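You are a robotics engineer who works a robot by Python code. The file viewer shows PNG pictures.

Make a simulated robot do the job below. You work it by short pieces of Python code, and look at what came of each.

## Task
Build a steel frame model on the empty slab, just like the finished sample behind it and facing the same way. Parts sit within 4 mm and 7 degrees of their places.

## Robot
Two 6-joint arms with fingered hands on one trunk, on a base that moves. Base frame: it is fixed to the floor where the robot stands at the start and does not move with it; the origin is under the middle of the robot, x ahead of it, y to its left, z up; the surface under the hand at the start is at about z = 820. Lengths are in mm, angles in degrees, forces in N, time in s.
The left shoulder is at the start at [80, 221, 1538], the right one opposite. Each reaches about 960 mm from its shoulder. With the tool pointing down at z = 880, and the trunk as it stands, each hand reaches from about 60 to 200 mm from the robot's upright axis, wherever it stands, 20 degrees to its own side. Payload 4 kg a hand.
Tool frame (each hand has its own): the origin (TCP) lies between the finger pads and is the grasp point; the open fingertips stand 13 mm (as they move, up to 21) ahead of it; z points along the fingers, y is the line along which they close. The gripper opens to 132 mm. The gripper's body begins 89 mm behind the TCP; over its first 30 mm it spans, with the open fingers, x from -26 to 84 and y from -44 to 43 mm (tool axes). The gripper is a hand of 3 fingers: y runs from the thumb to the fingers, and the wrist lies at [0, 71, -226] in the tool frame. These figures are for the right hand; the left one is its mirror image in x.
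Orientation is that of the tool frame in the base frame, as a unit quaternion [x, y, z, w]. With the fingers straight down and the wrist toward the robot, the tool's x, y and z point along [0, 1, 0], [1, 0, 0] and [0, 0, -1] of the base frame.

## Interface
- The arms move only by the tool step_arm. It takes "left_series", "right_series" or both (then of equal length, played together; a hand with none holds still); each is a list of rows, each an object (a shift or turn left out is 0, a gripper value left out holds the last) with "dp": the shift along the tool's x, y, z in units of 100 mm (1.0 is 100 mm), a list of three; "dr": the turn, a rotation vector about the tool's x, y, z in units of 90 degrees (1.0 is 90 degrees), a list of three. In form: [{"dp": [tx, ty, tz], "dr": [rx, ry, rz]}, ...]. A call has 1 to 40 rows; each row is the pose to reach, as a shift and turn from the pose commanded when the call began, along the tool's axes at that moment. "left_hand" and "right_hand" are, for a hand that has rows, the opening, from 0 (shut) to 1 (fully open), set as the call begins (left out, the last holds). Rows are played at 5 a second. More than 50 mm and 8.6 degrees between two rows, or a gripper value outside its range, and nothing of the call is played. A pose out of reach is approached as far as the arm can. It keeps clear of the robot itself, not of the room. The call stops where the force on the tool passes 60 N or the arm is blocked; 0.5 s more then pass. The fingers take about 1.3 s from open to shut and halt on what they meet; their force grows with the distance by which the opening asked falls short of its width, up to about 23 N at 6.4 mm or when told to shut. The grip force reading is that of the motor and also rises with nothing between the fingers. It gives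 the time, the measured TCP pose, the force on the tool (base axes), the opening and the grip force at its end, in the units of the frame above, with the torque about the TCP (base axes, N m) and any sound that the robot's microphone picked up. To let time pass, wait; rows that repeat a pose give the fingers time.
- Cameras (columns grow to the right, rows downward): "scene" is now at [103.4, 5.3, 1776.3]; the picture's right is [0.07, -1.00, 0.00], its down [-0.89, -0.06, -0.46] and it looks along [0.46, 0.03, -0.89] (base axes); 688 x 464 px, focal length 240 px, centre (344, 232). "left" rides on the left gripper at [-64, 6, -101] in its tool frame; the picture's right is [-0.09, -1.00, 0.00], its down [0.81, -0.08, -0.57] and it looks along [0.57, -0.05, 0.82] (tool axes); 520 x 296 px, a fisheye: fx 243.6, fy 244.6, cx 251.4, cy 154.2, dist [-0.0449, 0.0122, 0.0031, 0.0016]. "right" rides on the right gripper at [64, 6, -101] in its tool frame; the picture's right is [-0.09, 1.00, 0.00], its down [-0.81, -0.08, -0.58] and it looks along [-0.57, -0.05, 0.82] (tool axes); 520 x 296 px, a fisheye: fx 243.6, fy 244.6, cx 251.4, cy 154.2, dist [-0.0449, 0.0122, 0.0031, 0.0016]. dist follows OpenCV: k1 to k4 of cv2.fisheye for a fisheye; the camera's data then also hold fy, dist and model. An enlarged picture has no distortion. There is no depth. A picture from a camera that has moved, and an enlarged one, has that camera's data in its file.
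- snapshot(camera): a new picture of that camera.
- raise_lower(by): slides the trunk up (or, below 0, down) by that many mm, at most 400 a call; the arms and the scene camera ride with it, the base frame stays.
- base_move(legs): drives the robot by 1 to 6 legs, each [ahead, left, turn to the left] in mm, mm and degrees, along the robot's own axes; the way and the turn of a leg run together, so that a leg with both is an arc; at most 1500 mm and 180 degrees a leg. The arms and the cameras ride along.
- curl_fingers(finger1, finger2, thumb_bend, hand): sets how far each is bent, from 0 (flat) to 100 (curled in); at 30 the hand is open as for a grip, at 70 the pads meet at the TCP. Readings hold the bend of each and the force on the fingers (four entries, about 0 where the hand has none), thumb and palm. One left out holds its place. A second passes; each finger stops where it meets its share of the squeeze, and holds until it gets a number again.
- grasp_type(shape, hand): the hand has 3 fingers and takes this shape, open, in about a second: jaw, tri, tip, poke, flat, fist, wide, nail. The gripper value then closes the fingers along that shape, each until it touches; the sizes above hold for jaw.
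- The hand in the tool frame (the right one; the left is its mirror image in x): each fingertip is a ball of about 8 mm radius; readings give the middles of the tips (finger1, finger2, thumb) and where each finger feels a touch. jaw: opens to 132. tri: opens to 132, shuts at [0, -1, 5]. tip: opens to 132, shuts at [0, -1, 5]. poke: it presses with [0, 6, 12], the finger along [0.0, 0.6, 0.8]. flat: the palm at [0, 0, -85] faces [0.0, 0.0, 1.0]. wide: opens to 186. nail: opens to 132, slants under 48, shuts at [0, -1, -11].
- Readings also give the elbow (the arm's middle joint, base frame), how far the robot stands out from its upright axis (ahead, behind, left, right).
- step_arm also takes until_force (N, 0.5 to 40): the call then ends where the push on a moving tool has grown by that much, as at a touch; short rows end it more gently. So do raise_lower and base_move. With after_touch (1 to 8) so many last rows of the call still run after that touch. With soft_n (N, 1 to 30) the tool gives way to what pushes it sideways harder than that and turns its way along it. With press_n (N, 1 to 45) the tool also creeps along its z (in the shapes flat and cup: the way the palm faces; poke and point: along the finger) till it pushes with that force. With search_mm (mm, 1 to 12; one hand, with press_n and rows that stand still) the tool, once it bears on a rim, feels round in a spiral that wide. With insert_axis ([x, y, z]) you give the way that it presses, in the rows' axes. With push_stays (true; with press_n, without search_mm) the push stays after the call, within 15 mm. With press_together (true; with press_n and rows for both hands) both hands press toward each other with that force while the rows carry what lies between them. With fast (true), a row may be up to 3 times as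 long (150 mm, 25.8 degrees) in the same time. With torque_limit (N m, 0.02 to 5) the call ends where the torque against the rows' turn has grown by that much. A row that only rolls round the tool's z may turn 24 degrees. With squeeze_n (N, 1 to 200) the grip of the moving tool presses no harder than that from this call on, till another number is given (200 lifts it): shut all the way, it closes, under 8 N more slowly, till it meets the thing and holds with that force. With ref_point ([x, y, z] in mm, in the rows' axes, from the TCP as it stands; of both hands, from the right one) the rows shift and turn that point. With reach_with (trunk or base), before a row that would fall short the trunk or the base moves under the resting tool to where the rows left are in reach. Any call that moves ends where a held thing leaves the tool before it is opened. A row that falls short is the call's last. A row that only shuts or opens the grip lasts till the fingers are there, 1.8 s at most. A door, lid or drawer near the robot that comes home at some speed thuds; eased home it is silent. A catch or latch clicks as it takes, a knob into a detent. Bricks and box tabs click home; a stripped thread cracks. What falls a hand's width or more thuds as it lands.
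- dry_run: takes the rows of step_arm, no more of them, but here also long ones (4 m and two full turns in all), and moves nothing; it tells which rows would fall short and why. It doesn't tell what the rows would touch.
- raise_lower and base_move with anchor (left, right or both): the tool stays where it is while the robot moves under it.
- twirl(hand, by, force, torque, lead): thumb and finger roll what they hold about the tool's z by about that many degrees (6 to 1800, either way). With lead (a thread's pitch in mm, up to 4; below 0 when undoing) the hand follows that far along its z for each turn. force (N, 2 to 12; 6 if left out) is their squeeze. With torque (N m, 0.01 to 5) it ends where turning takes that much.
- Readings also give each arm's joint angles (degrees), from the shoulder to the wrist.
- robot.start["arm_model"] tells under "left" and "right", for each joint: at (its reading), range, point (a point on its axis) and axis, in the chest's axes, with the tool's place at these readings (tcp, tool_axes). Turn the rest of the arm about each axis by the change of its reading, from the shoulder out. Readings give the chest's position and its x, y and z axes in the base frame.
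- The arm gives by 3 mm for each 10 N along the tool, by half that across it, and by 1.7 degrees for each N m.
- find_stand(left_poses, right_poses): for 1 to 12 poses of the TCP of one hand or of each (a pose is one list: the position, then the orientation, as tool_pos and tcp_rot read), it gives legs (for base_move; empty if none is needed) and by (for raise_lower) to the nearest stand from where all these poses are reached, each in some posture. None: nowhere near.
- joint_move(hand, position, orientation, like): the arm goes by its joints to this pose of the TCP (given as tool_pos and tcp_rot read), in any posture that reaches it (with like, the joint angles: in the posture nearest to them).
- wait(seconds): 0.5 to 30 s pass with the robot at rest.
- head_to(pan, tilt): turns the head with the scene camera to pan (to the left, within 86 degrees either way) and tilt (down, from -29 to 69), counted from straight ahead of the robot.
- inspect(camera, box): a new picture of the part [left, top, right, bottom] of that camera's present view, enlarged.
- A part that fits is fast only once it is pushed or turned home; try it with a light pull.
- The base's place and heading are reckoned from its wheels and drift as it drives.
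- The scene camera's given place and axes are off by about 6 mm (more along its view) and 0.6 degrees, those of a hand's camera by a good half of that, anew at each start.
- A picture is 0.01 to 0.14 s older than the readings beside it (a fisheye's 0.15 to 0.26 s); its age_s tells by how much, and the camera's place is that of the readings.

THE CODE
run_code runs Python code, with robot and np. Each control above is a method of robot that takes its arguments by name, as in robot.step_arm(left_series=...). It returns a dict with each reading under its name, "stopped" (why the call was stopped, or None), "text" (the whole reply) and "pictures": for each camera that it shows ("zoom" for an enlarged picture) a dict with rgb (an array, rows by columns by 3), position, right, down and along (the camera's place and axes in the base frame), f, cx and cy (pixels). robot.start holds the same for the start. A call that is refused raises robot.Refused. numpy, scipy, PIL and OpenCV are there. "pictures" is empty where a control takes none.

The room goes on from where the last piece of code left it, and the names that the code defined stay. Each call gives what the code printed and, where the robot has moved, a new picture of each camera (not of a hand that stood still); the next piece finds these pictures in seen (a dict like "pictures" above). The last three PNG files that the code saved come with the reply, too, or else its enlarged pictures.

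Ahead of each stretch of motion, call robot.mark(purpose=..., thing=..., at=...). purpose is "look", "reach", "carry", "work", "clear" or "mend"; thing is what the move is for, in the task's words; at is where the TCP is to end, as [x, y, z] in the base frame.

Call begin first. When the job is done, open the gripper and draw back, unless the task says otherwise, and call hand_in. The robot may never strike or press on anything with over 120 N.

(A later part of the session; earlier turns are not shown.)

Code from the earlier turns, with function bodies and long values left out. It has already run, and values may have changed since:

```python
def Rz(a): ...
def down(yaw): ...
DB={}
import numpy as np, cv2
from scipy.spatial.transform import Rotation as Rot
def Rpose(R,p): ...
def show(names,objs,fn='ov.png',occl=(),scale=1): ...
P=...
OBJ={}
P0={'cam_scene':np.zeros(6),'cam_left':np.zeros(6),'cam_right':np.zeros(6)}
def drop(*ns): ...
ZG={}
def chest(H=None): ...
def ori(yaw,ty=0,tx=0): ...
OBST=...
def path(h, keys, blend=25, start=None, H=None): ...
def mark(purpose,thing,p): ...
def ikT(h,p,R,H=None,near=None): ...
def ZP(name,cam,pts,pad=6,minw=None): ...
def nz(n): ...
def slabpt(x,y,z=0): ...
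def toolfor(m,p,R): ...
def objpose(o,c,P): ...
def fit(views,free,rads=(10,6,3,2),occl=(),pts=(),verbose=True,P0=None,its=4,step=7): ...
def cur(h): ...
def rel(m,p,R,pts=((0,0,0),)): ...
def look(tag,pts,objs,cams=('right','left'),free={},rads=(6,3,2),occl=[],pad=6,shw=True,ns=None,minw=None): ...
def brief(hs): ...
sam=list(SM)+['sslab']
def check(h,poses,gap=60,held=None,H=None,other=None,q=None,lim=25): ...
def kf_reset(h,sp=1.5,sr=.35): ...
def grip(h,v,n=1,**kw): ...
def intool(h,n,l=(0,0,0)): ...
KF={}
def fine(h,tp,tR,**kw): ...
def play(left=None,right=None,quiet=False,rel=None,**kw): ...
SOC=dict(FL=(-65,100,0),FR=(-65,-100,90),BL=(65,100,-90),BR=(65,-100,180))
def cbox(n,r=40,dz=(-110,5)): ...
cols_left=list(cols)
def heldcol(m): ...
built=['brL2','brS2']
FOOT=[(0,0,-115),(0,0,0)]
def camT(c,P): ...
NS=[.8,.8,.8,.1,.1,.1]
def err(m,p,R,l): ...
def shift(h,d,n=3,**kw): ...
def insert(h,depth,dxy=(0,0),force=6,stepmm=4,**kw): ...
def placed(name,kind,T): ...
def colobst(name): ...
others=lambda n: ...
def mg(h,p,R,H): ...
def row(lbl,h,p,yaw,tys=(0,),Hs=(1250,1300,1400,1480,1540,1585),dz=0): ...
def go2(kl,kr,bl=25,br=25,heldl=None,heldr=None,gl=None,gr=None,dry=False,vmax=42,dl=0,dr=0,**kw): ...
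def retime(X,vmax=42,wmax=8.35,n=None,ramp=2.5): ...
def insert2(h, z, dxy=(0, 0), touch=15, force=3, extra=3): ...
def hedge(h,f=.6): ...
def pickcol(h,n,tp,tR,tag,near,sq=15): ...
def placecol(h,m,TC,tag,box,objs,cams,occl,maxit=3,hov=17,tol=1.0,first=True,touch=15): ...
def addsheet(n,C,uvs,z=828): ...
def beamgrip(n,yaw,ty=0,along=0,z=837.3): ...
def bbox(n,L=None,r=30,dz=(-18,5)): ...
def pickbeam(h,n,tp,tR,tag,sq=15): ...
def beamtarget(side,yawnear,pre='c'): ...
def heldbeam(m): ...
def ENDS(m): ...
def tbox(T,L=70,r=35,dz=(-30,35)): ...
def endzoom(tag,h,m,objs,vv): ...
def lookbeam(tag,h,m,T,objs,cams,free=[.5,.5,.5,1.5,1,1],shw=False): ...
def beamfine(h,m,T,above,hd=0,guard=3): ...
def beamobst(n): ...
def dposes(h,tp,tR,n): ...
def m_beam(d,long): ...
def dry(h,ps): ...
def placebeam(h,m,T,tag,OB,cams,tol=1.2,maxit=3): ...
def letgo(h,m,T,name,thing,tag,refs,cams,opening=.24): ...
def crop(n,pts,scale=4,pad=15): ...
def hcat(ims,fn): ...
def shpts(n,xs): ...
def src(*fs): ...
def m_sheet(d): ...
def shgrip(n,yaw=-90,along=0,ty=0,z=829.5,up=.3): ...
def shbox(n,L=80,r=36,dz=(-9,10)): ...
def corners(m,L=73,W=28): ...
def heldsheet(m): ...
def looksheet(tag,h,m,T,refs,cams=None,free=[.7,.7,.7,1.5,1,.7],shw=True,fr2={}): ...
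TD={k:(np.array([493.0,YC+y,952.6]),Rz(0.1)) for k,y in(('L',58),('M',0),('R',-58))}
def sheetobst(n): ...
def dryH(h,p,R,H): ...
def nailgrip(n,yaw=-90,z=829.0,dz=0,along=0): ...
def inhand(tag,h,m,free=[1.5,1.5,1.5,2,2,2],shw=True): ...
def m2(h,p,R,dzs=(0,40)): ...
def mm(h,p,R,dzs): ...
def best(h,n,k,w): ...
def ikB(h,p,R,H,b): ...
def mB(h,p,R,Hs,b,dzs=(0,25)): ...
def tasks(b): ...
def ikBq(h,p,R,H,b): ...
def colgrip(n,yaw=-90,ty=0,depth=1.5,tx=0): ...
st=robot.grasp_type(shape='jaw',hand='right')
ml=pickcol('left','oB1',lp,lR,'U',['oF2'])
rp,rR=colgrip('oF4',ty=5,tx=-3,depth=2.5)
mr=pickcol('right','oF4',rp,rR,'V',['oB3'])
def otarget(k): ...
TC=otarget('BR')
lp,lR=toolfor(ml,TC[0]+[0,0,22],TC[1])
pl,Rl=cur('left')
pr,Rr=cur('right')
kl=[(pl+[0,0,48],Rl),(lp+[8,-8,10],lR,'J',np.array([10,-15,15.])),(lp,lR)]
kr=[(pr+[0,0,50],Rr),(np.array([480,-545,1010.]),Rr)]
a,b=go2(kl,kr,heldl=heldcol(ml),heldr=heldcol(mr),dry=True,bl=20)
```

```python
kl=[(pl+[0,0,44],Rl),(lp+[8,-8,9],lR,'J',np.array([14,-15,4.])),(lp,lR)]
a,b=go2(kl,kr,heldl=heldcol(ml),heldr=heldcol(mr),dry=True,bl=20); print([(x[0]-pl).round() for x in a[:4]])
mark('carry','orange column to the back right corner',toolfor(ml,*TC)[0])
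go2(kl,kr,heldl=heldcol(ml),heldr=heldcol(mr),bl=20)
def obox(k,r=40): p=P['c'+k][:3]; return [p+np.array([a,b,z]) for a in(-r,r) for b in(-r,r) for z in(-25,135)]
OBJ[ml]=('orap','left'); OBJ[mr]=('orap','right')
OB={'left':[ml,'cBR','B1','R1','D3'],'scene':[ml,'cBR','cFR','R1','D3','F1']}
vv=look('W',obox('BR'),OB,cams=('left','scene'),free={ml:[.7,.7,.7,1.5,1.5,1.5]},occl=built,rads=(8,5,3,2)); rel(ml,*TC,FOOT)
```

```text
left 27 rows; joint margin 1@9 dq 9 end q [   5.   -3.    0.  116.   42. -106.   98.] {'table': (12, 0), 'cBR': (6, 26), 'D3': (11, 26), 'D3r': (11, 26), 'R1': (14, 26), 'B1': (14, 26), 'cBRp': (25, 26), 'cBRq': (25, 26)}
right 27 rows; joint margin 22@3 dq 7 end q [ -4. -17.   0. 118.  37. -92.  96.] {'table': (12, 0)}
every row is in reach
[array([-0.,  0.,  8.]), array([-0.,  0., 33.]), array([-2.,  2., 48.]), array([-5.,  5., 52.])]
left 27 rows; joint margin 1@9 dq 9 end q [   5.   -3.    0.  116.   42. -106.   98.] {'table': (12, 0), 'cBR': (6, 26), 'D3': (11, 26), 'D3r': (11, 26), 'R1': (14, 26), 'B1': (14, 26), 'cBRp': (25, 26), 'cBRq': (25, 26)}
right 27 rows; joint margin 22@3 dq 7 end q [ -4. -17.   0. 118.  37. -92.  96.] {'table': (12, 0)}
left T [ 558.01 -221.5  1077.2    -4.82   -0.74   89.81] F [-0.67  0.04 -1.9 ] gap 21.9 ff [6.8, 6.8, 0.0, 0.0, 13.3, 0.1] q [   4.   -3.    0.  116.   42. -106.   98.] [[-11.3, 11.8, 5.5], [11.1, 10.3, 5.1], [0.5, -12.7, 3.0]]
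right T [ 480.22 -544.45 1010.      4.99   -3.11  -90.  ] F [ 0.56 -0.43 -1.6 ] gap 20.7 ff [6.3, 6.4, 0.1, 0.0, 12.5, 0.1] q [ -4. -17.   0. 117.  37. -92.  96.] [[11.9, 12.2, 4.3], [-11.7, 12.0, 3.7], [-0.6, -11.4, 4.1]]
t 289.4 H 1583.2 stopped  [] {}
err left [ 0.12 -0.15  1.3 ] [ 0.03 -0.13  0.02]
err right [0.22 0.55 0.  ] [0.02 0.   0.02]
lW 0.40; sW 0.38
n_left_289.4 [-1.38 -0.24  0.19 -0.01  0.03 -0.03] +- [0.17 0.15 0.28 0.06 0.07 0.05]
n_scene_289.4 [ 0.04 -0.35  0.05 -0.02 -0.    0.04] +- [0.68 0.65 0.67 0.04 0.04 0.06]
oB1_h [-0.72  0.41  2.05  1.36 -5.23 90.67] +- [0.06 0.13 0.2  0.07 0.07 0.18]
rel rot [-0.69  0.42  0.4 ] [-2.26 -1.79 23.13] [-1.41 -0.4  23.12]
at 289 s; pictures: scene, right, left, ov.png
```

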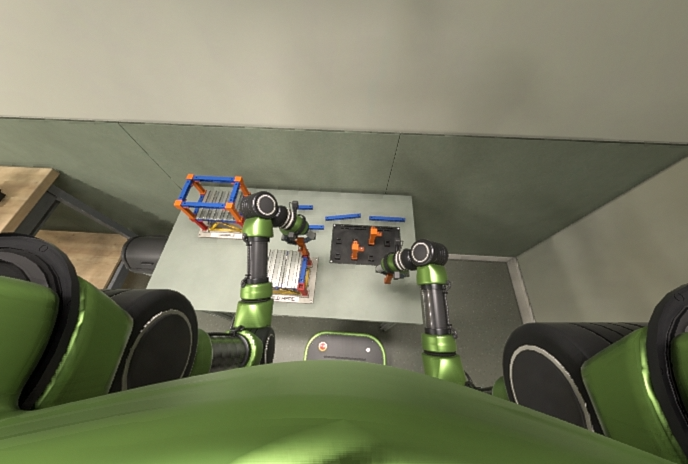

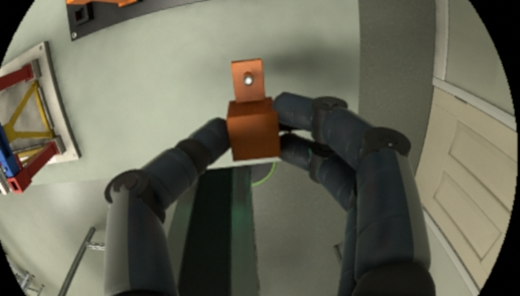

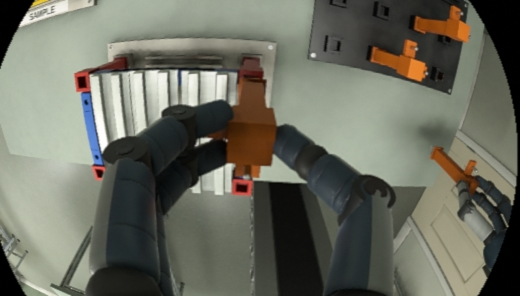

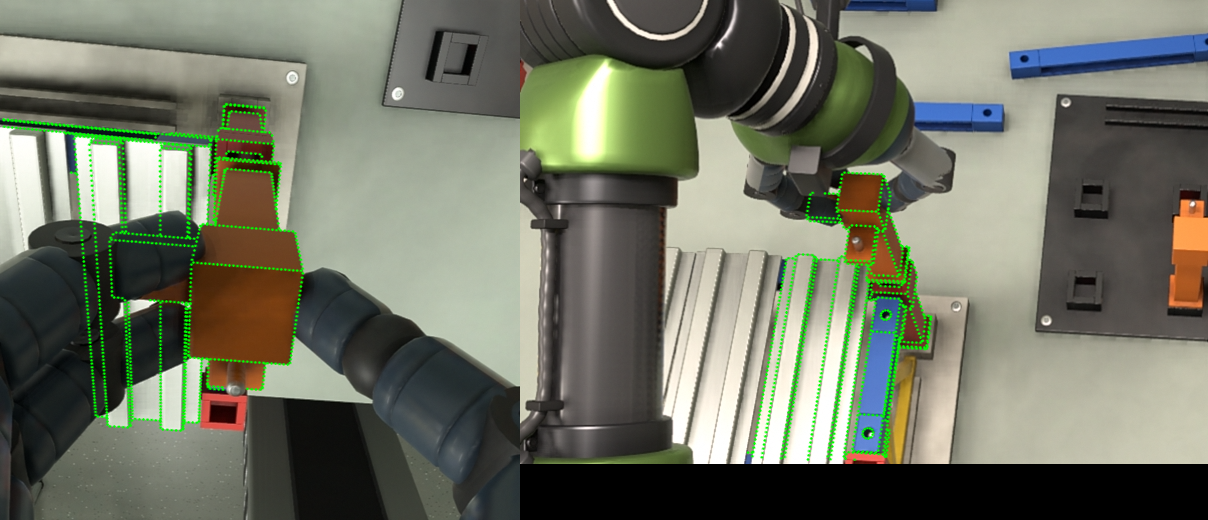

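```python
def lookcol(tag,h,m,k,TC,OB,cams,free=[.5,.5,.5,1,1,1],shw=False,rads=(6,3,2)):
    vv=look(tag,obox(k),OB,cams=cams,occl=built,rads=(),shw=False)
    p=P['c'+k][:3]
    for c in cams:
        n=c[0]+tag+'t'
        try: ZP(n,c,[p+np.array([a,b,z]) for a in(-18,18) for b in(-18,18) for z in(-20,30)],pad=2,minw=45)
        except Exception as ex: print('no view',c); continue
        DB[n]['occl']=list(built); vv[n]=[m,'c'+k]
    kk='n_%s_%.1f'%(h,st['time']); P.setdefault(kk,np.zeros(6)); P0[kk]=np.zeros(6)
    fr={m:free,kk:NS,**{nz(n):NS for n in vv}}
    fit({n:o for n,o in vv.items() if n[-1]!='t'},fr,rads=rads[:2],P0=P0,verbose=False)
    fit(vv,fr,rads=(5,3,2),P0=P0,verbose=False); rel(m,*TC,FOOT)
    if shw: show([n for n in vv if n[-1]=='t']+[list(vv)[0]],vv,'ov.png',occl=built)
    return vv
def aligncol(h,m,k,TC,tag,OB,cams,maxit=3,hov=17.5,tol=.9,first=True):
    for i in range(maxit+1):
        e=err(m,*TC,FOOT[0]); q,Q=objpose(m,dict(st=st),P); rv=np.degrees(Rot.from_matrix(Q@TC[1].T).as_rotvec())
        turn=np.abs(rv[:2]).max()>1.3 or abs(rv[2])>1.5
        if np.abs(e[:2]).max()<tol and not turn and e[2]<hov+2.5: return True
        if i==maxit: print('not aligned'); return False
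        hd=hedge(h) if (i==0 and first) else np.zeros(3)
        if turn:
            tp,tR=toolfor(m,TC[0]+[0,0,max(hov,min(e[2],hov+1))],TC[1]); fine(h,tp+hd,tR,quiet=True)
        else: shift(h,np.array([-e[0],-e[1],hov-e[2]])+hd,n=3)
        lookcol(tag+str(i),h,m,k,TC,OB,cams,shw=True)
def seatcol(h,m,k,TC,tag,OB,cams):
    e=err(m,*TC,FOOT[0]); insert2(h,e[2],-e[:2]*.6,touch=15)
    lookcol(tag+'i',h,m,k,TC,OB,cams,free=[1,1,1,2,2,2],shw=True)
    return err(m,*TC,FOOT[1])[2]<1.5
h='left'; m=ml; cams=('left','scene')
lookcol('W1',h,m,'BR',TC,OB,cams)
if aligncol(h,m,'BR',TC,'W2',OB,cams): print(seatcol(h,m,'BR',TC,'W3',OB,cams))
```

```text
rel rot [-0.63  0.39  0.14] [-2.34 -1.66 23.23] [-1.57 -0.39 23.22]
rel rot [-0.75  0.08  0.29] [ 1.74  0.4  13.71] [ 1.89  1.92 13.7 ]
rel rot [-0.64  0.37  0.16] [-1.46  0.2  19.04] [-0.72  1.48 19.04]
rel rot [-0.55  0.37  0.24] [-1.01  0.09 18.49] [-0.27  1.19 18.48]
not aligned
at 293 s; pictures: scene, left, ov.png
```

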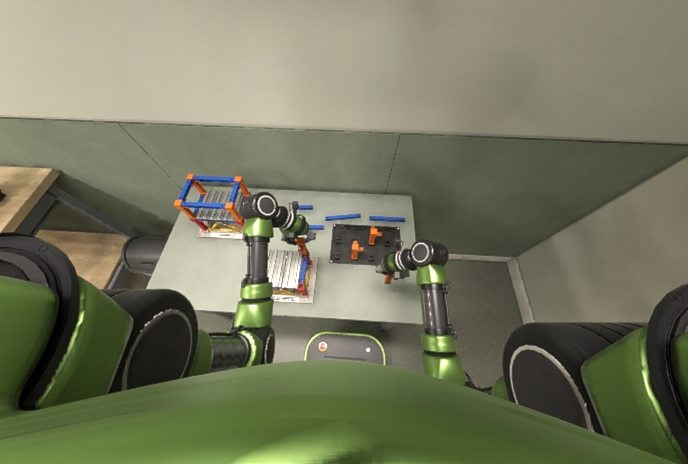

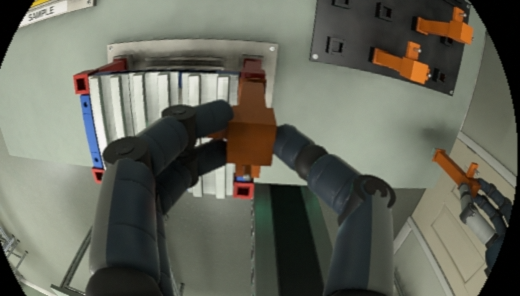

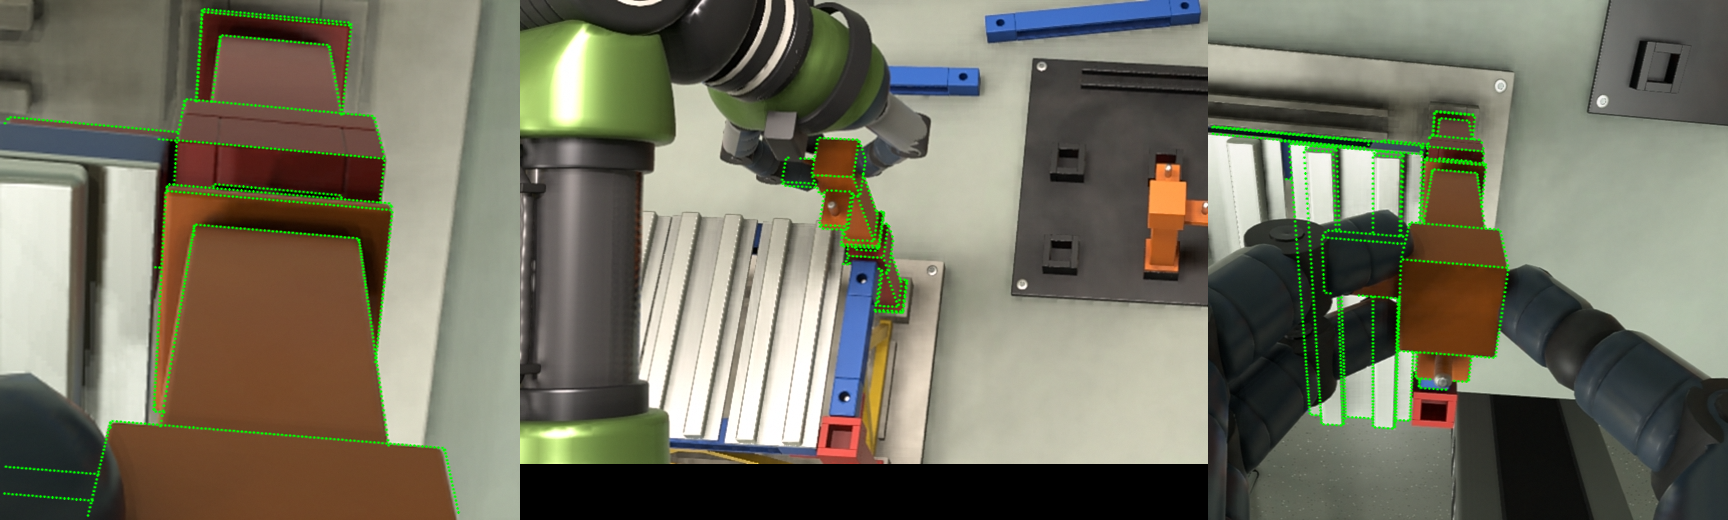

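```python
print(seatcol(h,m,'BR',TC,'W3',OB,cams))
```

```text
left T [ 558.3  -221.79 1053.1    -4.79   -0.63   89.8 ] F [ 0.88  0.53 -0.6 ] gap 22.0 ff [7.2, 6.9, 0.0, 0.1, 14.1, 0.0] q [   4.   -4.    0.  112.   41. -103.   96.] [[-10.8, 10.8, 4.2], [9.7, 10.8, 4.0], [0.7, -13.4, 3.5]]
t 295.1 H 1583.2 stopped stopped in row 9 (left hand): the force on the tool changed by as much as was asked; the commanded pose now li [] {}
rel rot [-0.13  0.28  0.37] [-0.03 -0.29 -0.8 ] [ 0.53 -0.02 -0.8 ]
True
at 295 s; pictures: scene, left, ov.png
```

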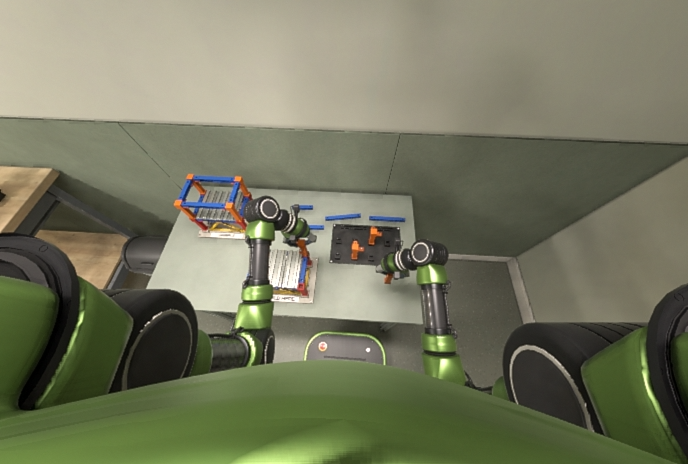

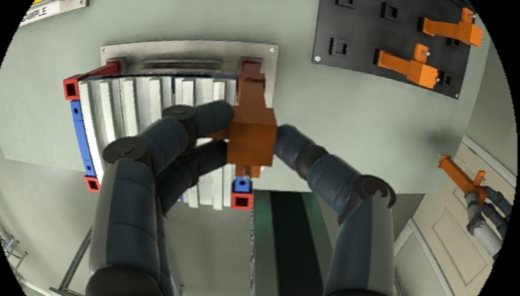

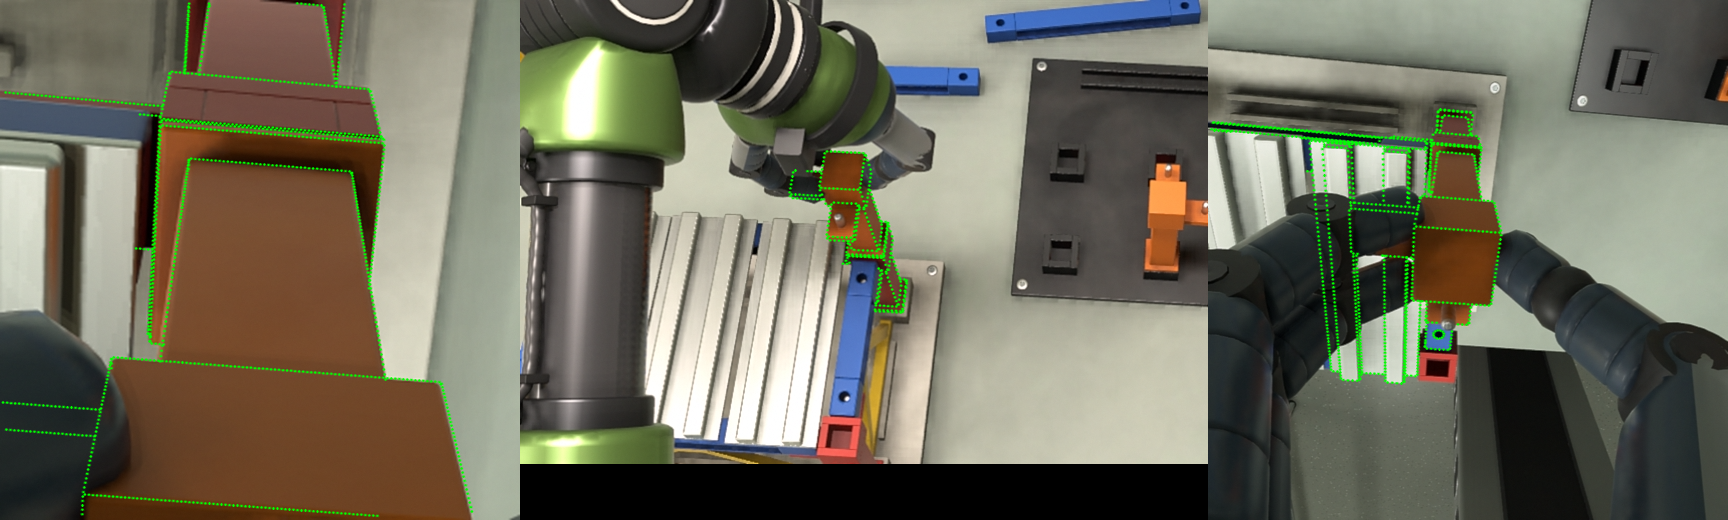

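```python
def letgocol(h,m,k,TC,tag,cams,refs):
    mark('clear','orange column',cur(h)[0]+[0,0,30]); grip(h,.26)
    n='o'+k; placed(n,'ora',TC); drop(m)
    vv=look(tag,obox(k),[n,'c'+k]+refs,cams=cams,free={n:[1,1,.5,.7,.7,1.5]},occl=built); rel(n,*TC,FOOT); colobst(n)
letgocol(h,m,'BR',TC,'W4',cams,['R1','D3','B1'])
p0,R0=cur(h); play(left=[(p0+[0,0,z],R0) for z in(4,14,26,32)],rel=True)
print(mg(h,*cur(h),None))
# reference pictures before the base moves
SCN=['slab','cFL','cFR','cBL','cBR','oBR','F1','B1','R1','L1','D1','D2','D3','oF2','oB3','b3','b5','b2','lb2']
print([ (n,ZG.get(n)) for n in SCN if n in ZG])
```

```text
left T [ 557.86 -221.77 1053.2    -4.93   -0.72   89.69] F [-0.04 -0.67  0.2 ] gap 35.1 ff [0.0, 0.1, 0.1, 0.0, 0.0, 0.0] q [   4.   -4.    0.  112.   41. -103.   96.] 
t 296.3 H 1583.2 stopped  [] {}
[[-12.0, 24.4, 5.1], [11.8, 24.1, 4.9], [-0.8, -25.9, 4.0]]
lW4 0.38; sW4 0.37
n_left_296.3 [ 0.28  0.62  0.51  0.01 -0.01 -0.03] +- [0.16 0.15 0.28 0.07 0.07 0.05]
n_scene_296.3 [-0.12 -0.34  0.03 -0.01  0.01  0.04] +- [0.69 0.66 0.68 0.04 0.04 0.06]
oBR [ 557.01 -222.42 1055.98   -0.01    0.02 -179.63] +- [0.17 0.15 0.26 0.11 0.12 0.2 ]
rel rot [ 0.01 -0.02  0.33] [-0.41 -0.3  -0.29] [-0.45 -0.33 -0.29]
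left T [ 559.91 -219.6  1087.6    -4.93   -0.72   89.69] F [ 0.09  0.76 -0.5 ] gap 35.7 ff [0.0, 0.1, 0.0, 0.0, 0.0, 0.0] q [   5.   -2.    0.  117.   42. -108.   99.] 
t 297.6 H 1583.2 stopped  [] {}
7.089144350957653
[('oF2', 1), ('oB3', 1), ('b3', 0), ('b5', 0), ('b2', 0), ('lb2', 0)]
at 298 s; pictures: scene, left, ov.png
```

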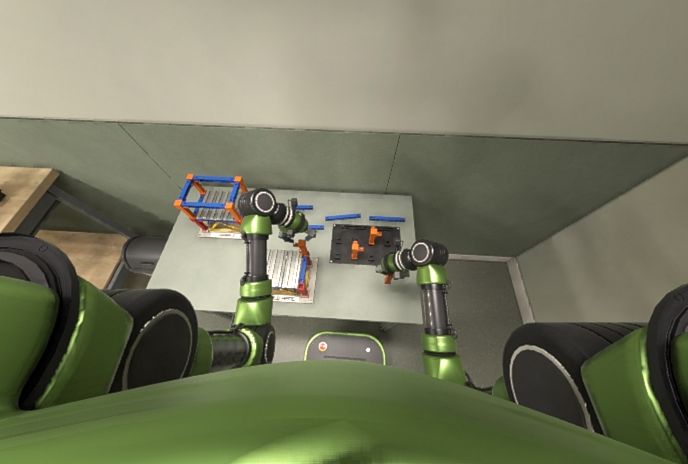

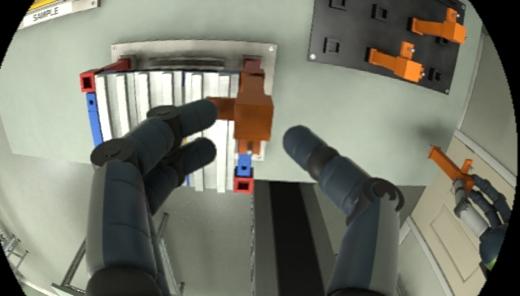

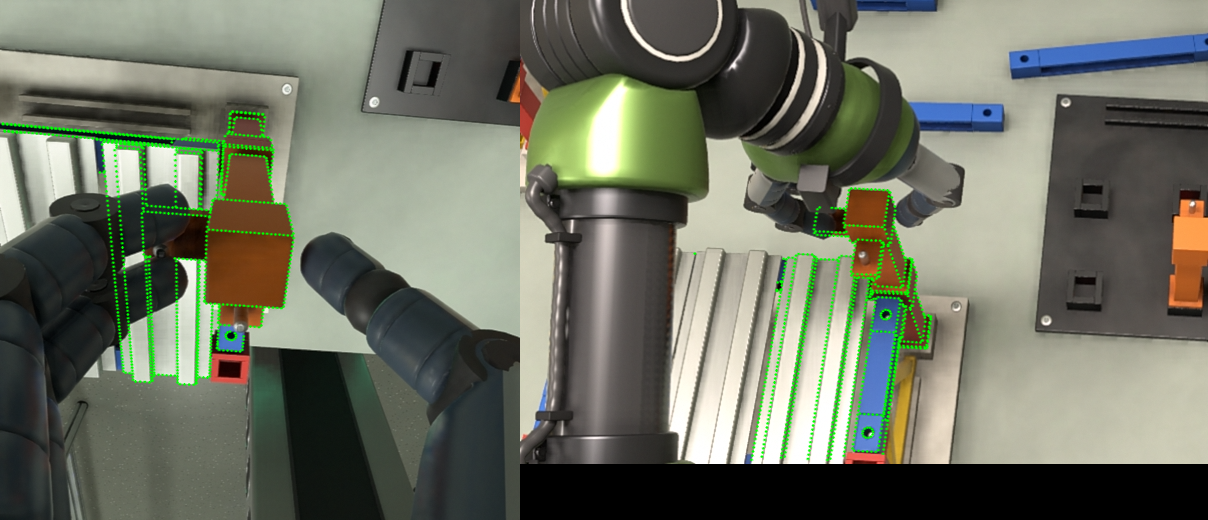

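```python
print(fit.__code__.co_filename,objpose.__code__.co_filename)
mark('reach','orange columns in the rack',cur('left')[0]+[0,-160,0])
st=robot.base_move(legs=[[0,-160,0]]); brief(['left','right']); print(st['robot x, y, heading'],chest()[0])
for h_ in('left','right'): kf_reset(h_)
```

```text
<string> <string>
left T [ 557.89 -380.47 1087.3    -4.76   -0.53   89.69] F [0.21 0.57 0.2 ] gap 36.0 ff [0.0, 0.1, 0.1, 0.0, 0.0, 0.0] q [   5.   -2.    0.  117.   42. -108.   99.] 
right T [ 477.53 -704.7  1009.6     4.99   -3.1   -90.11] F [-0.14 -0.04 -2.2 ] gap 19.7 ff [6.7, 6.8, 0.0, 0.0, 13.4, 0.1] q [ -4. -17.   0. 117.  37. -92.  96.] [[12.2, 11.6, 4.7], [-11.2, 12.1, 4.2], [-0.1, -11.6, 4.4]]
t 300.0 H 1582.7 stopped  [] {}
[367.7, -431.1, 29.4] [ 109.   -555.99 1582.7 ]
at 300 s; pictures: scene, right, left
```

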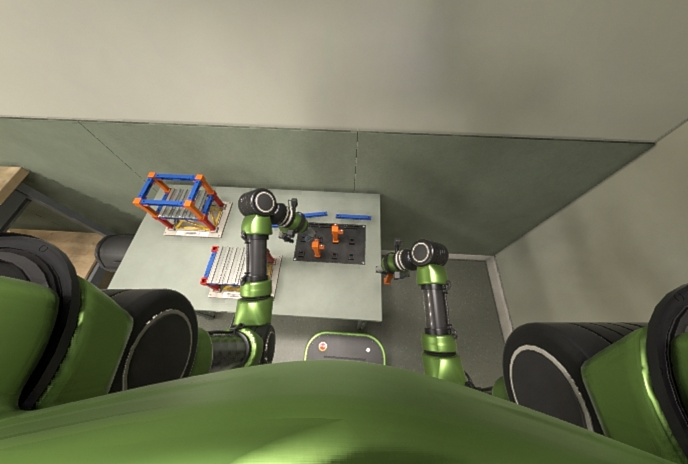

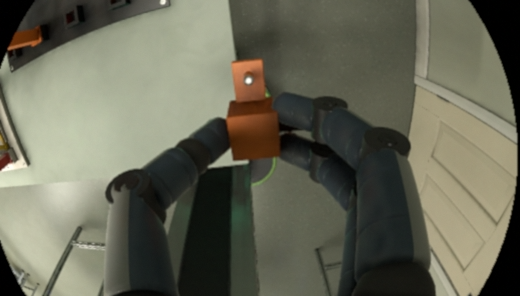

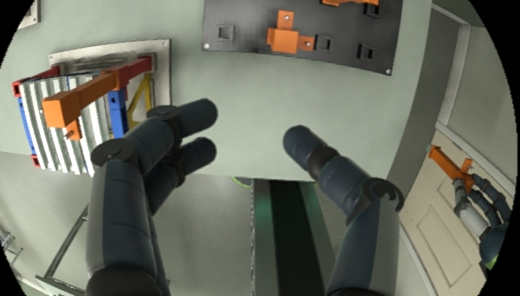

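```python
print(NS)
fr_=['slab','cFL','cFR','cBL','cBR','oBR','F1','B1','R1','L1','D1','D2','D3']
ZP('sX1','scene',[slabpt(x,y,z) for x in(-100,100) for y in(-135,135) for z in(-20,110)]); ZP('sX2','scene',[np.array([x,y,z]) for x in(590,830) for y in(-660,-300) for z in(830,944)])
ZP('sX3','scene',[np.array([762.8+x,177.7+y,z]) for x in(-90,90) for y in(-120,120) for z in(840,1060)])
ZP('lX1','left',[slabpt(x,y,z) for x in(-90,100) for y in(-135,60) for z in(-20,110)]+[P['oBR'][:3]]); ZP('lX2','left',cbox('oF2'))
vv={'sX1':['slab','cFL','cBL','L1','D1','D2','F1'],'sX2':['oF2','oB3','b5','b3'],'sX3':sam,'lX1':fr_,'lX2':['oF2']}
for k in vv: DB[k]['occl']=built+cols_left+(sam if k=='sX3' else [])
big=[6,6,1.5,.15,.15,.8]
fit(vv,{nz('sX1'):big,nz('lX1'):big},rads=(24,16,10,6,3,2),P0=P0)
show(['sX1','sX2','lX1'],vv,'ov.png',occl=built)
```

```text
[0.8, 0.8, 0.8, 0.1, 0.1, 0.1]
sX1 0.51; sX2 0.40; sX3 0.34; lX1 0.45; lX2 0.33
n_scene_300.0 [ 1.78  0.81  0.86 -0.11  0.11 -0.09] +- [0.32 0.2  0.21 0.01 0.02 0.01]
n_left_300.0 [ 0.11 -3.23 -1.01  0.35 -0.13 -0.06] +- [0.07 0.07 0.09 0.02 0.02 0.01]
at 300 s; pictures: ov.png
```

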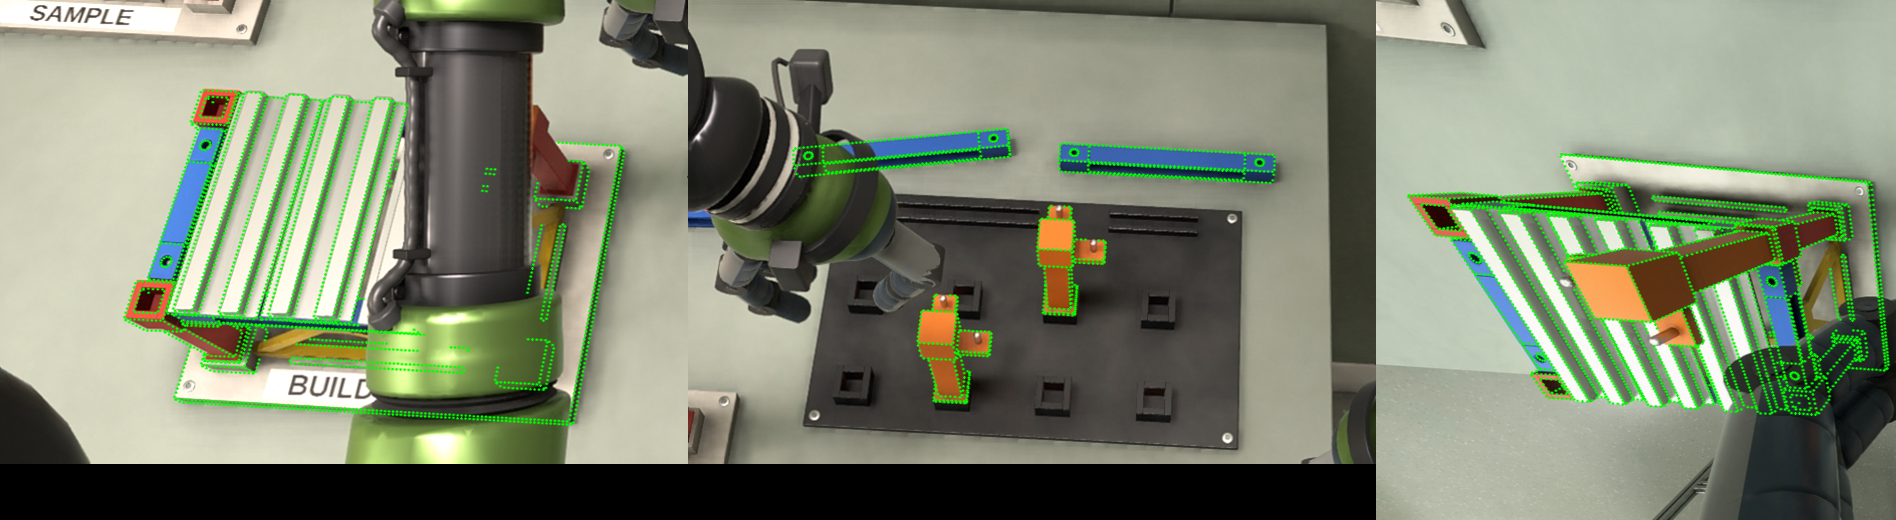

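```python
c_=np.array([492.5,-122,0]); dG=np.array([-.7,1.7,0]); wG=.07
for k in list(OBJ):
    if k in P and not OBJ[k][1]:
        P[k][:3]=c_+Rz(wG)@(P[k][:3]-c_)+dG; P[k][5]+=wG
        if k in P0: P0[k]=P[k].copy()
for k,b in OBST.items(): OBST[k]=(b[0]+dG[0],b[1]+dG[0],b[2]+dG[1],b[3]+dG[1],b[4],b[5])
TD={k:(c_+Rz(wG)@(v[0]-c_)+dG,Rz(wG)@v[1]) for k,v in TD.items()}
for k in('n_scene_300.0','n_left_300.0'): P[k][:]=0
fit(vv,{nz('sX1'):NS,nz('lX1'):NS},rads=(8,4,2),P0=P0)
for n_ in cols_left:
    for t in((0,0),(5,0),(5,-3)):
        lp,lR=colgrip(n_,ty=t[0],tx=t[1]); print(n_,t,[ (round(m_),q.round()[[3,5,6]]) for dz in(0,45) for m_,q in [ikT('left',lp+[0,0,dz],lR)]], [(k,round(m_),q.round()[[3,5,6]]) for k in('FL','BL') for m_,q in[ikT('left',P['c'+k][:3]+[0,0,124],ori(-90+SOC[k][2],*t))]])
```

```text
sX1 0.53; sX2 0.41; sX3 0.34; lX1 0.45; lX2 0.34
n_scene_300.0 [ 1.36  2.04  0.62 -0.1   0.1  -0.02] +- [0.29 0.19 0.21 0.01 0.02 0.01]
n_left_300.0 [-0.24 -1.37 -0.93  0.33 -0.12  0.02] +- [0.07 0.07 0.09 0.02 0.02 0.01]
oF2 (0, 0) [(14, array([  79., -101.,  -73.])), (8, array([  87., -107.,  -78.]))] [('FL', 30, array([ 117.,  -82., -140.])), ('BL', 33, array([101., -82., 136.]))]
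oF2 (5, 0) [(16, array([ 83., -99., -70.])), (11, array([  91., -104.,  -75.]))] [('FL', 28, array([ 119.,  -79., -139.])), ('BL', 31, array([ 98., -84., 137.]))]
oF2 (5, -3) [(18, array([ 84., -97., -71.])), (12, array([  92., -103.,  -76.]))] [('FL', 29, array([ 118.,  -81., -141.])), ('BL', 29, array([ 97., -86., 138.]))]
oB3 (0, 0) [(18, array([ 52., -97., -64.])), (11, array([  63., -104.,  -70.]))] [('FL', 30, array([ 117.,  -82., -140.])), ('BL', 33, array([101., -82., 136.]))]
oB3 (5, 0) [(19, array([ 58., -96., -62.])), (12, array([  68., -103.,  -67.]))] [('FL', 28, array([ 119.,  -79., -139.])), ('BL', 31, array([ 98., -84., 137.]))]
oB3 (5, -3) [(20, array([ 61., -95., -63.])), (13, array([  70., -102.,  -68.]))] [('FL', 29, array([ 118.,  -81., -141.])), ('BL', 29, array([ 97., -86., 138.]))]
at 300 s; pictures: none, as the robot has not moved
```

```python
h='left'; n='oF2'; lp,lR=colgrip(n,depth=2)
kl=[(lp+[0,0,38],lR,'J',np.array([0,0,10.])),(lp+[0,0,21],lR)]
ps=retime(path(h,kl,blend=15)); mm_,b_=check(h,ps,36)
if dry(h,ps) and min([v[0] for v in b_.values()]+[99])>5:
    mark('reach','orange column',lp); play(left=ps); print(cur(h)[0]-ps[-1][0])
    vv=look('Y',cbox(n),[n,'oB3'],cams=(h,'scene'),occl=cols_left,free={n:[.7,.7,0,0,0,1]},rads=(8,4,2)); print(intool(h,n))
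```

```text
left 26 rows; joint margin 5@16 dq 8 end q [ -19.    9.    0.   83.  -39. -104.  -76.] {'oF2': (12, 25), 'oF2q': (17, 25)}
every row is in reach
left T [ 603.53 -415.48  961.3    -0.08    0.14  -89.67] F [-0.15  0.55 -1.  ] gap 36.0 ff [0.1, 0.1, 0.0, 0.1, 0.0, 0.1] q [ -19.    9.    0.   82.  -39. -104.  -75.] 
t 305.6 H 1582.4 stopped  [] {}
[ 0.59 -1.22 -1.72]
lY/oF2 181/218 0.33; lY/oB3 6/100 0.70; sY/oF2 34/103 0.42; sY/oB3 74/100 0.27
n_left_305.6 [-0.27  1.34  0.53  0.06 -0.01 -0.01] +- [0.33 0.21 0.25 0.05 0.06 0.09]
n_scene_305.6 [ 0.04  0.03 -0.1   0.01  0.01  0.03] +- [0.74 0.72 0.77 0.05 0.04 0.08]
oF2 [ 603.02 -414.09  938.9     0.      0.      0.24] +- [0.32 0.21 0.16]
[-0.21  0.01 17.81]
at 306 s; pictures: scene, left, ov.png
```

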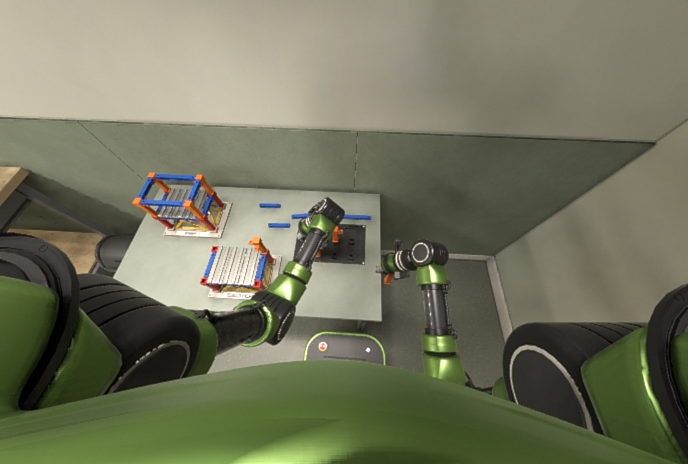

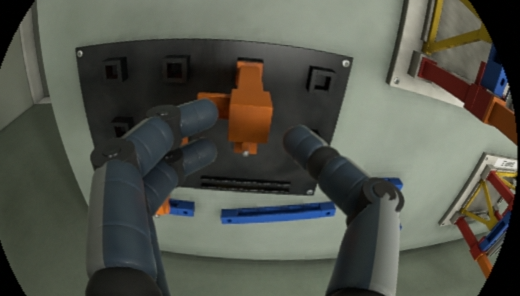

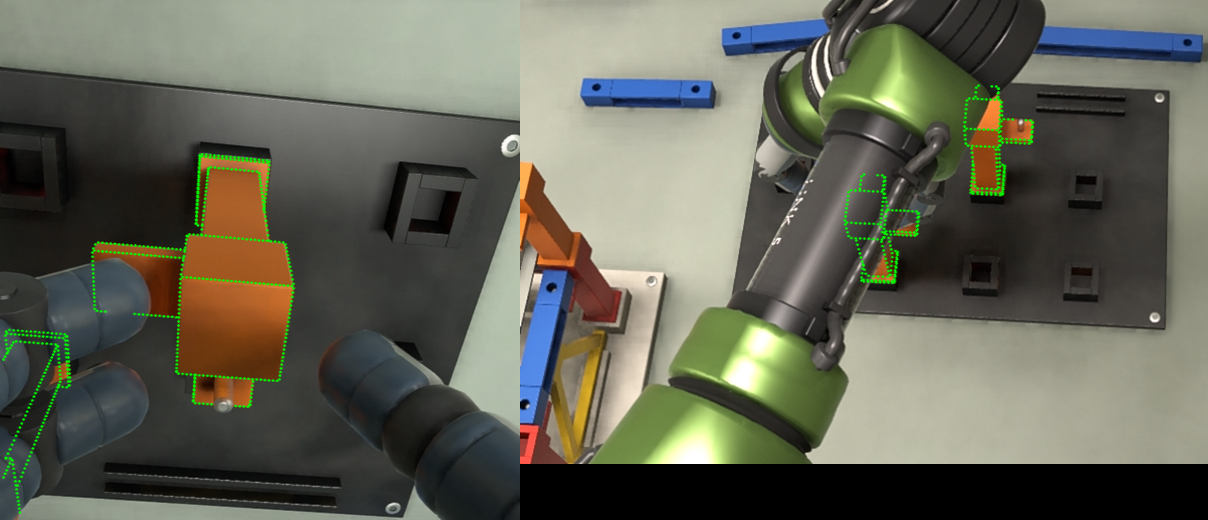

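```python
lp,lR=colgrip(n,depth=2.3)
ml=pickcol(h,n,lp,lR,'Y1',['oB3']); print(ml,P.get(ml)); OBJ[ml]=('orap','left')
TC=otarget('FL'); lp,lR=toolfor(ml,TC[0]+[0,0,21],TC[1]); pl,Rl=cur(h)
kl=[(pl+[0,0,48],Rl),(np.array([520,-335,1050.]),ori(-90,5,-3)),(np.array([470,-265,1096.]),ori(-90,7,-4)),(lp+[8,-35,18],lR),(lp,lR)]
ps=retime(path(h,kl,blend=22),vmax=38); check(h,ps,24,heldcol(ml)); dry(h,ps); print([int(mg(h,*x,None)) for x in ps],[(x[0]-pl).round() for x in ps[:4]])
```

```text
lY10/oF2 162/203 0.33; lY10/oB3 17/113 0.34
n_left_306.8 [-0.54  0.93  1.37  0.   -0.   -0.  ] +- [0.13 0.05 0.21 0.05 0.06 0.07]
grip error in tool [-0.54  0.92 -1.25] ff [0.0, 0.1, 0.0, 0.0, 0.1, 0.0]
left T [ 602.84 -416.47  941.2     0.11   -0.03  -90.03] F [ 0.17 -0.1   0.6 ] gap 21.5 ff [6.2, 6.2, 0.0, 0.0, 11.9, 0.1] q [ -19.    9.    0.   79.  -38. -101.  -73.] [[-11.0, 12.3, 5.0], [10.7, 11.9, 5.5], [0.4, -12.6, 3.4]]
t 308.3 H 1582.4 stopped  [] {}
[[-11.7, 17.3, 4.9], [11.9, 17.0, 4.6], [-0.3, -19.8, 3.7]]
lY1g/tmp 146/202 0.41; lY1g/oB3 4/113 0.17
n_left_308.3 [-0.16  0.84  0.48 -0.   -0.    0.01] +- [0.57 0.3  0.36 0.1  0.1  0.1 ]
tmp [ 603.44 -415.03  943.96    0.49    0.01    0.19] +- [0.57 0.31 0.28 0.12 0.13 0.21]
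[ 0.77 -0.6  -2.28]
oF2_h [-0.6   0.77  2.28  0.52  0.12 90.22]
left 17 rows; joint margin 7@3 dq 9 end q [  47.   -4.    0.  117.  -27.  -83. -139.] {'table': (11, 0), 'D3': (24, 11), 'D3r': (17, 10), 'D2': (24, 12), 'D2r': (16, 12), 'D1': (9, 15), 'D1r': (8, 15), 'cFL': (5, 16), 'F1': (12, 15), 'cFLq': (22, 15), 'L1': (13, 16), 'cFLp': (24, 16)}
every row is in reach
[13, 10, 7, 6, 7, 8, 9, 11, 13, 15, 16, 18, 20, 23, 26, 29, 30] [array([-0.,  0.,  7.]), array([-0.,  0., 29.]), array([-12.,  12.,  56.]), array([-35.,  34.,  73.])]
at 308 s; pictures: scene, left, ov.png
```

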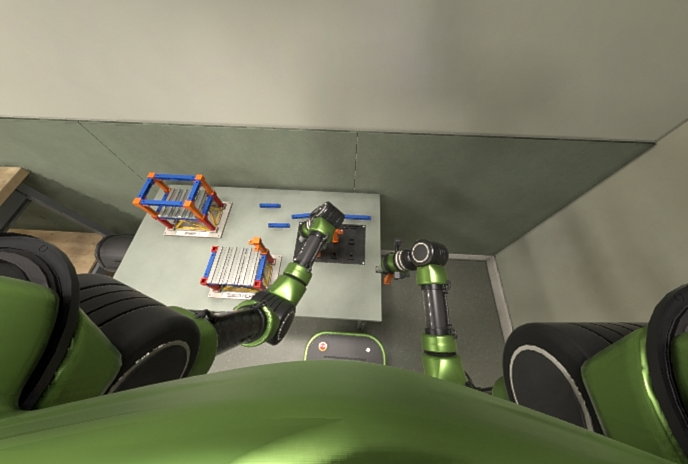

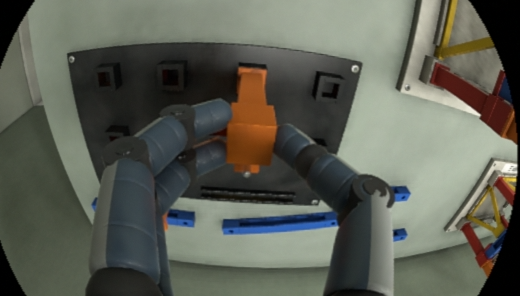

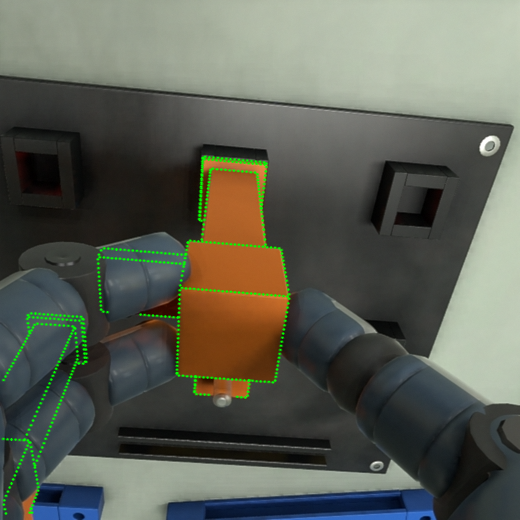

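```python
kl[3]=(lp+[3,-14,20],lR)
ps=retime(path(h,kl,blend=20),vmax=38); check(h,ps,24,heldcol(ml)); assert dry(h,ps)
mark('carry','orange column to the front left corner',toolfor(ml,*TC)[0]); play(left=ps)
m=ml; k='FL'; cams=('left','scene'); OB={'left':[m,'cFL','F1','L1','D1','slab'],'scene':[m,'cFL','cFR','cBL','oBR','R1','L1','D3','F1','slab']}
lookcol('Z',h,m,k,TC,OB,cams,free=[.7,.7,.7,1.5,1.5,1.5],shw=True,rads=(8,5)); print(hedge(h))
```

```text
left 17 rows; joint margin 7@3 dq 9 end q [  47.   -4.    0.  117.  -27.  -83. -139.] {'table': (11, 0), 'D3r': (18, 10), 'D2r': (17, 12), 'D1': (10, 16), 'D1r': (11, 16), 'cFL': (5, 16), 'F1': (13, 16), 'L1': (13, 16), 'cFLp': (24, 16), 'cFLq': (24, 16)}
every row is in reach
left T [ 426.81  -20.18 1074.3     0.32   -0.56  -89.2 ] F [ 0.77  0.14 -0.3 ] gap 21.6 ff [6.9, 6.6, 0.0, 0.0, 13.5, 0.0] q [  47.   -4.    0.  116.  -26.  -83. -139.] [[-9.7, 12.2, 4.7], [10.7, 11.7, 4.6], [-0.1, -11.5, 2.8]]
t 312.2 H 1584.2 stopped  [] {}
rel rot [1.08 0.61 0.2 ] [-0.89  2.17 21.25] [ 0.33 -0.   21.23]
[-0.47 -0.01  0.  ]
at 312 s; pictures: scene, left, ov.png
```

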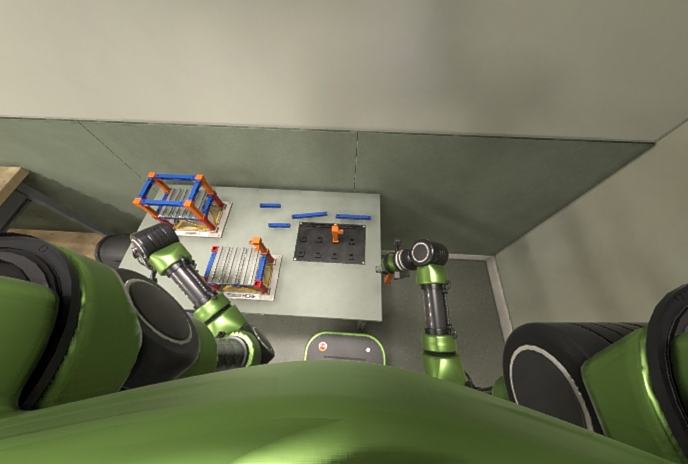

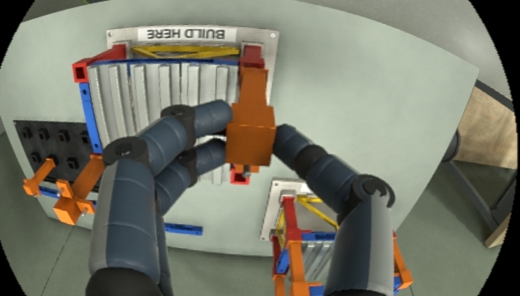

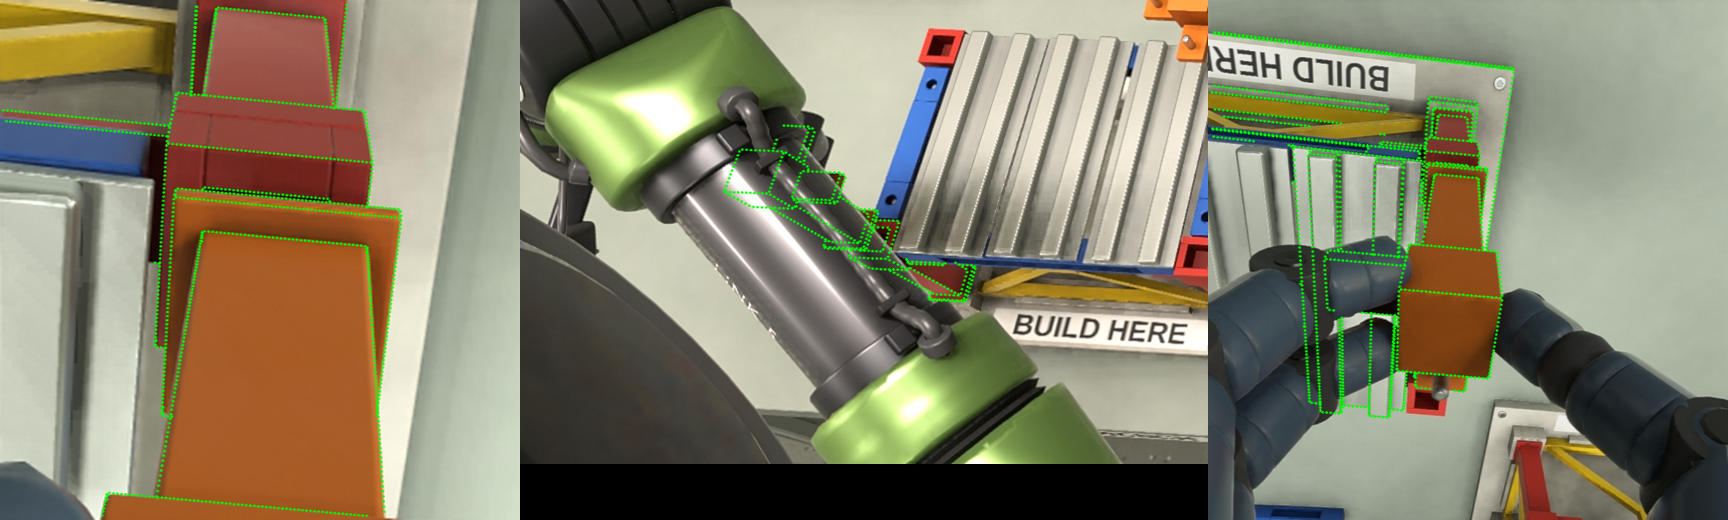

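```python
cams=('left',)
tp,tR=toolfor(m,TC[0]+[0,0,18.5],TC[1]); fine(h,tp+hedge(h),tR,quiet=True); lookcol('Z1',h,m,k,TC,OB,cams)
if aligncol(h,m,k,TC,'Z2',OB,cams,hov=18,tol=1.05,first=False,maxit=2): print(seatcol(h,m,k,TC,'Z3',OB,cams))
```

```text
left 2 rows; joint margin 31@0 dq 1 end q [  48.   -4.    0.  116.  -25.  -83. -140.] {}
rel rot [ 0.43 -0.27  0.3 ] [ 0.03  2.54 19.33] [-0.51  1.67 19.33]
rel rot [ 0.11 -0.33  0.33] [ 1.17  0.97 16.84] [ 0.51  0.75 16.83]
rel rot [ 0.17 -0.45  0.39] [-0.07 -0.73 18.22] [-0.98 -1.06 18.21]
left T [ 426.36  -23.38 1053.7     0.85   -1.66  -89.18] F [-0.27  0.73  0.  ] gap 21.6 ff [6.4, 7.1, 0.1, 0.0, 14.0, 0.1] q [  48.   -5.    0.  114.  -25.  -80. -138.] [[-9.9, 12.1, 5.1], [10.8, 10.7, 5.4], [0.1, -11.7, 1.9]]
t 316.9 H 1584.2 stopped stopped in row 9 (left hand): the force on the tool changed by as much as was asked; the commanded pose now li [] {}
rel rot [ 0.51 -0.4   0.49] [ 0.22 -0.51 -0.13] [-0.59 -1.54 -0.14]
True
at 317 s; pictures: scene, left, ov.png
```

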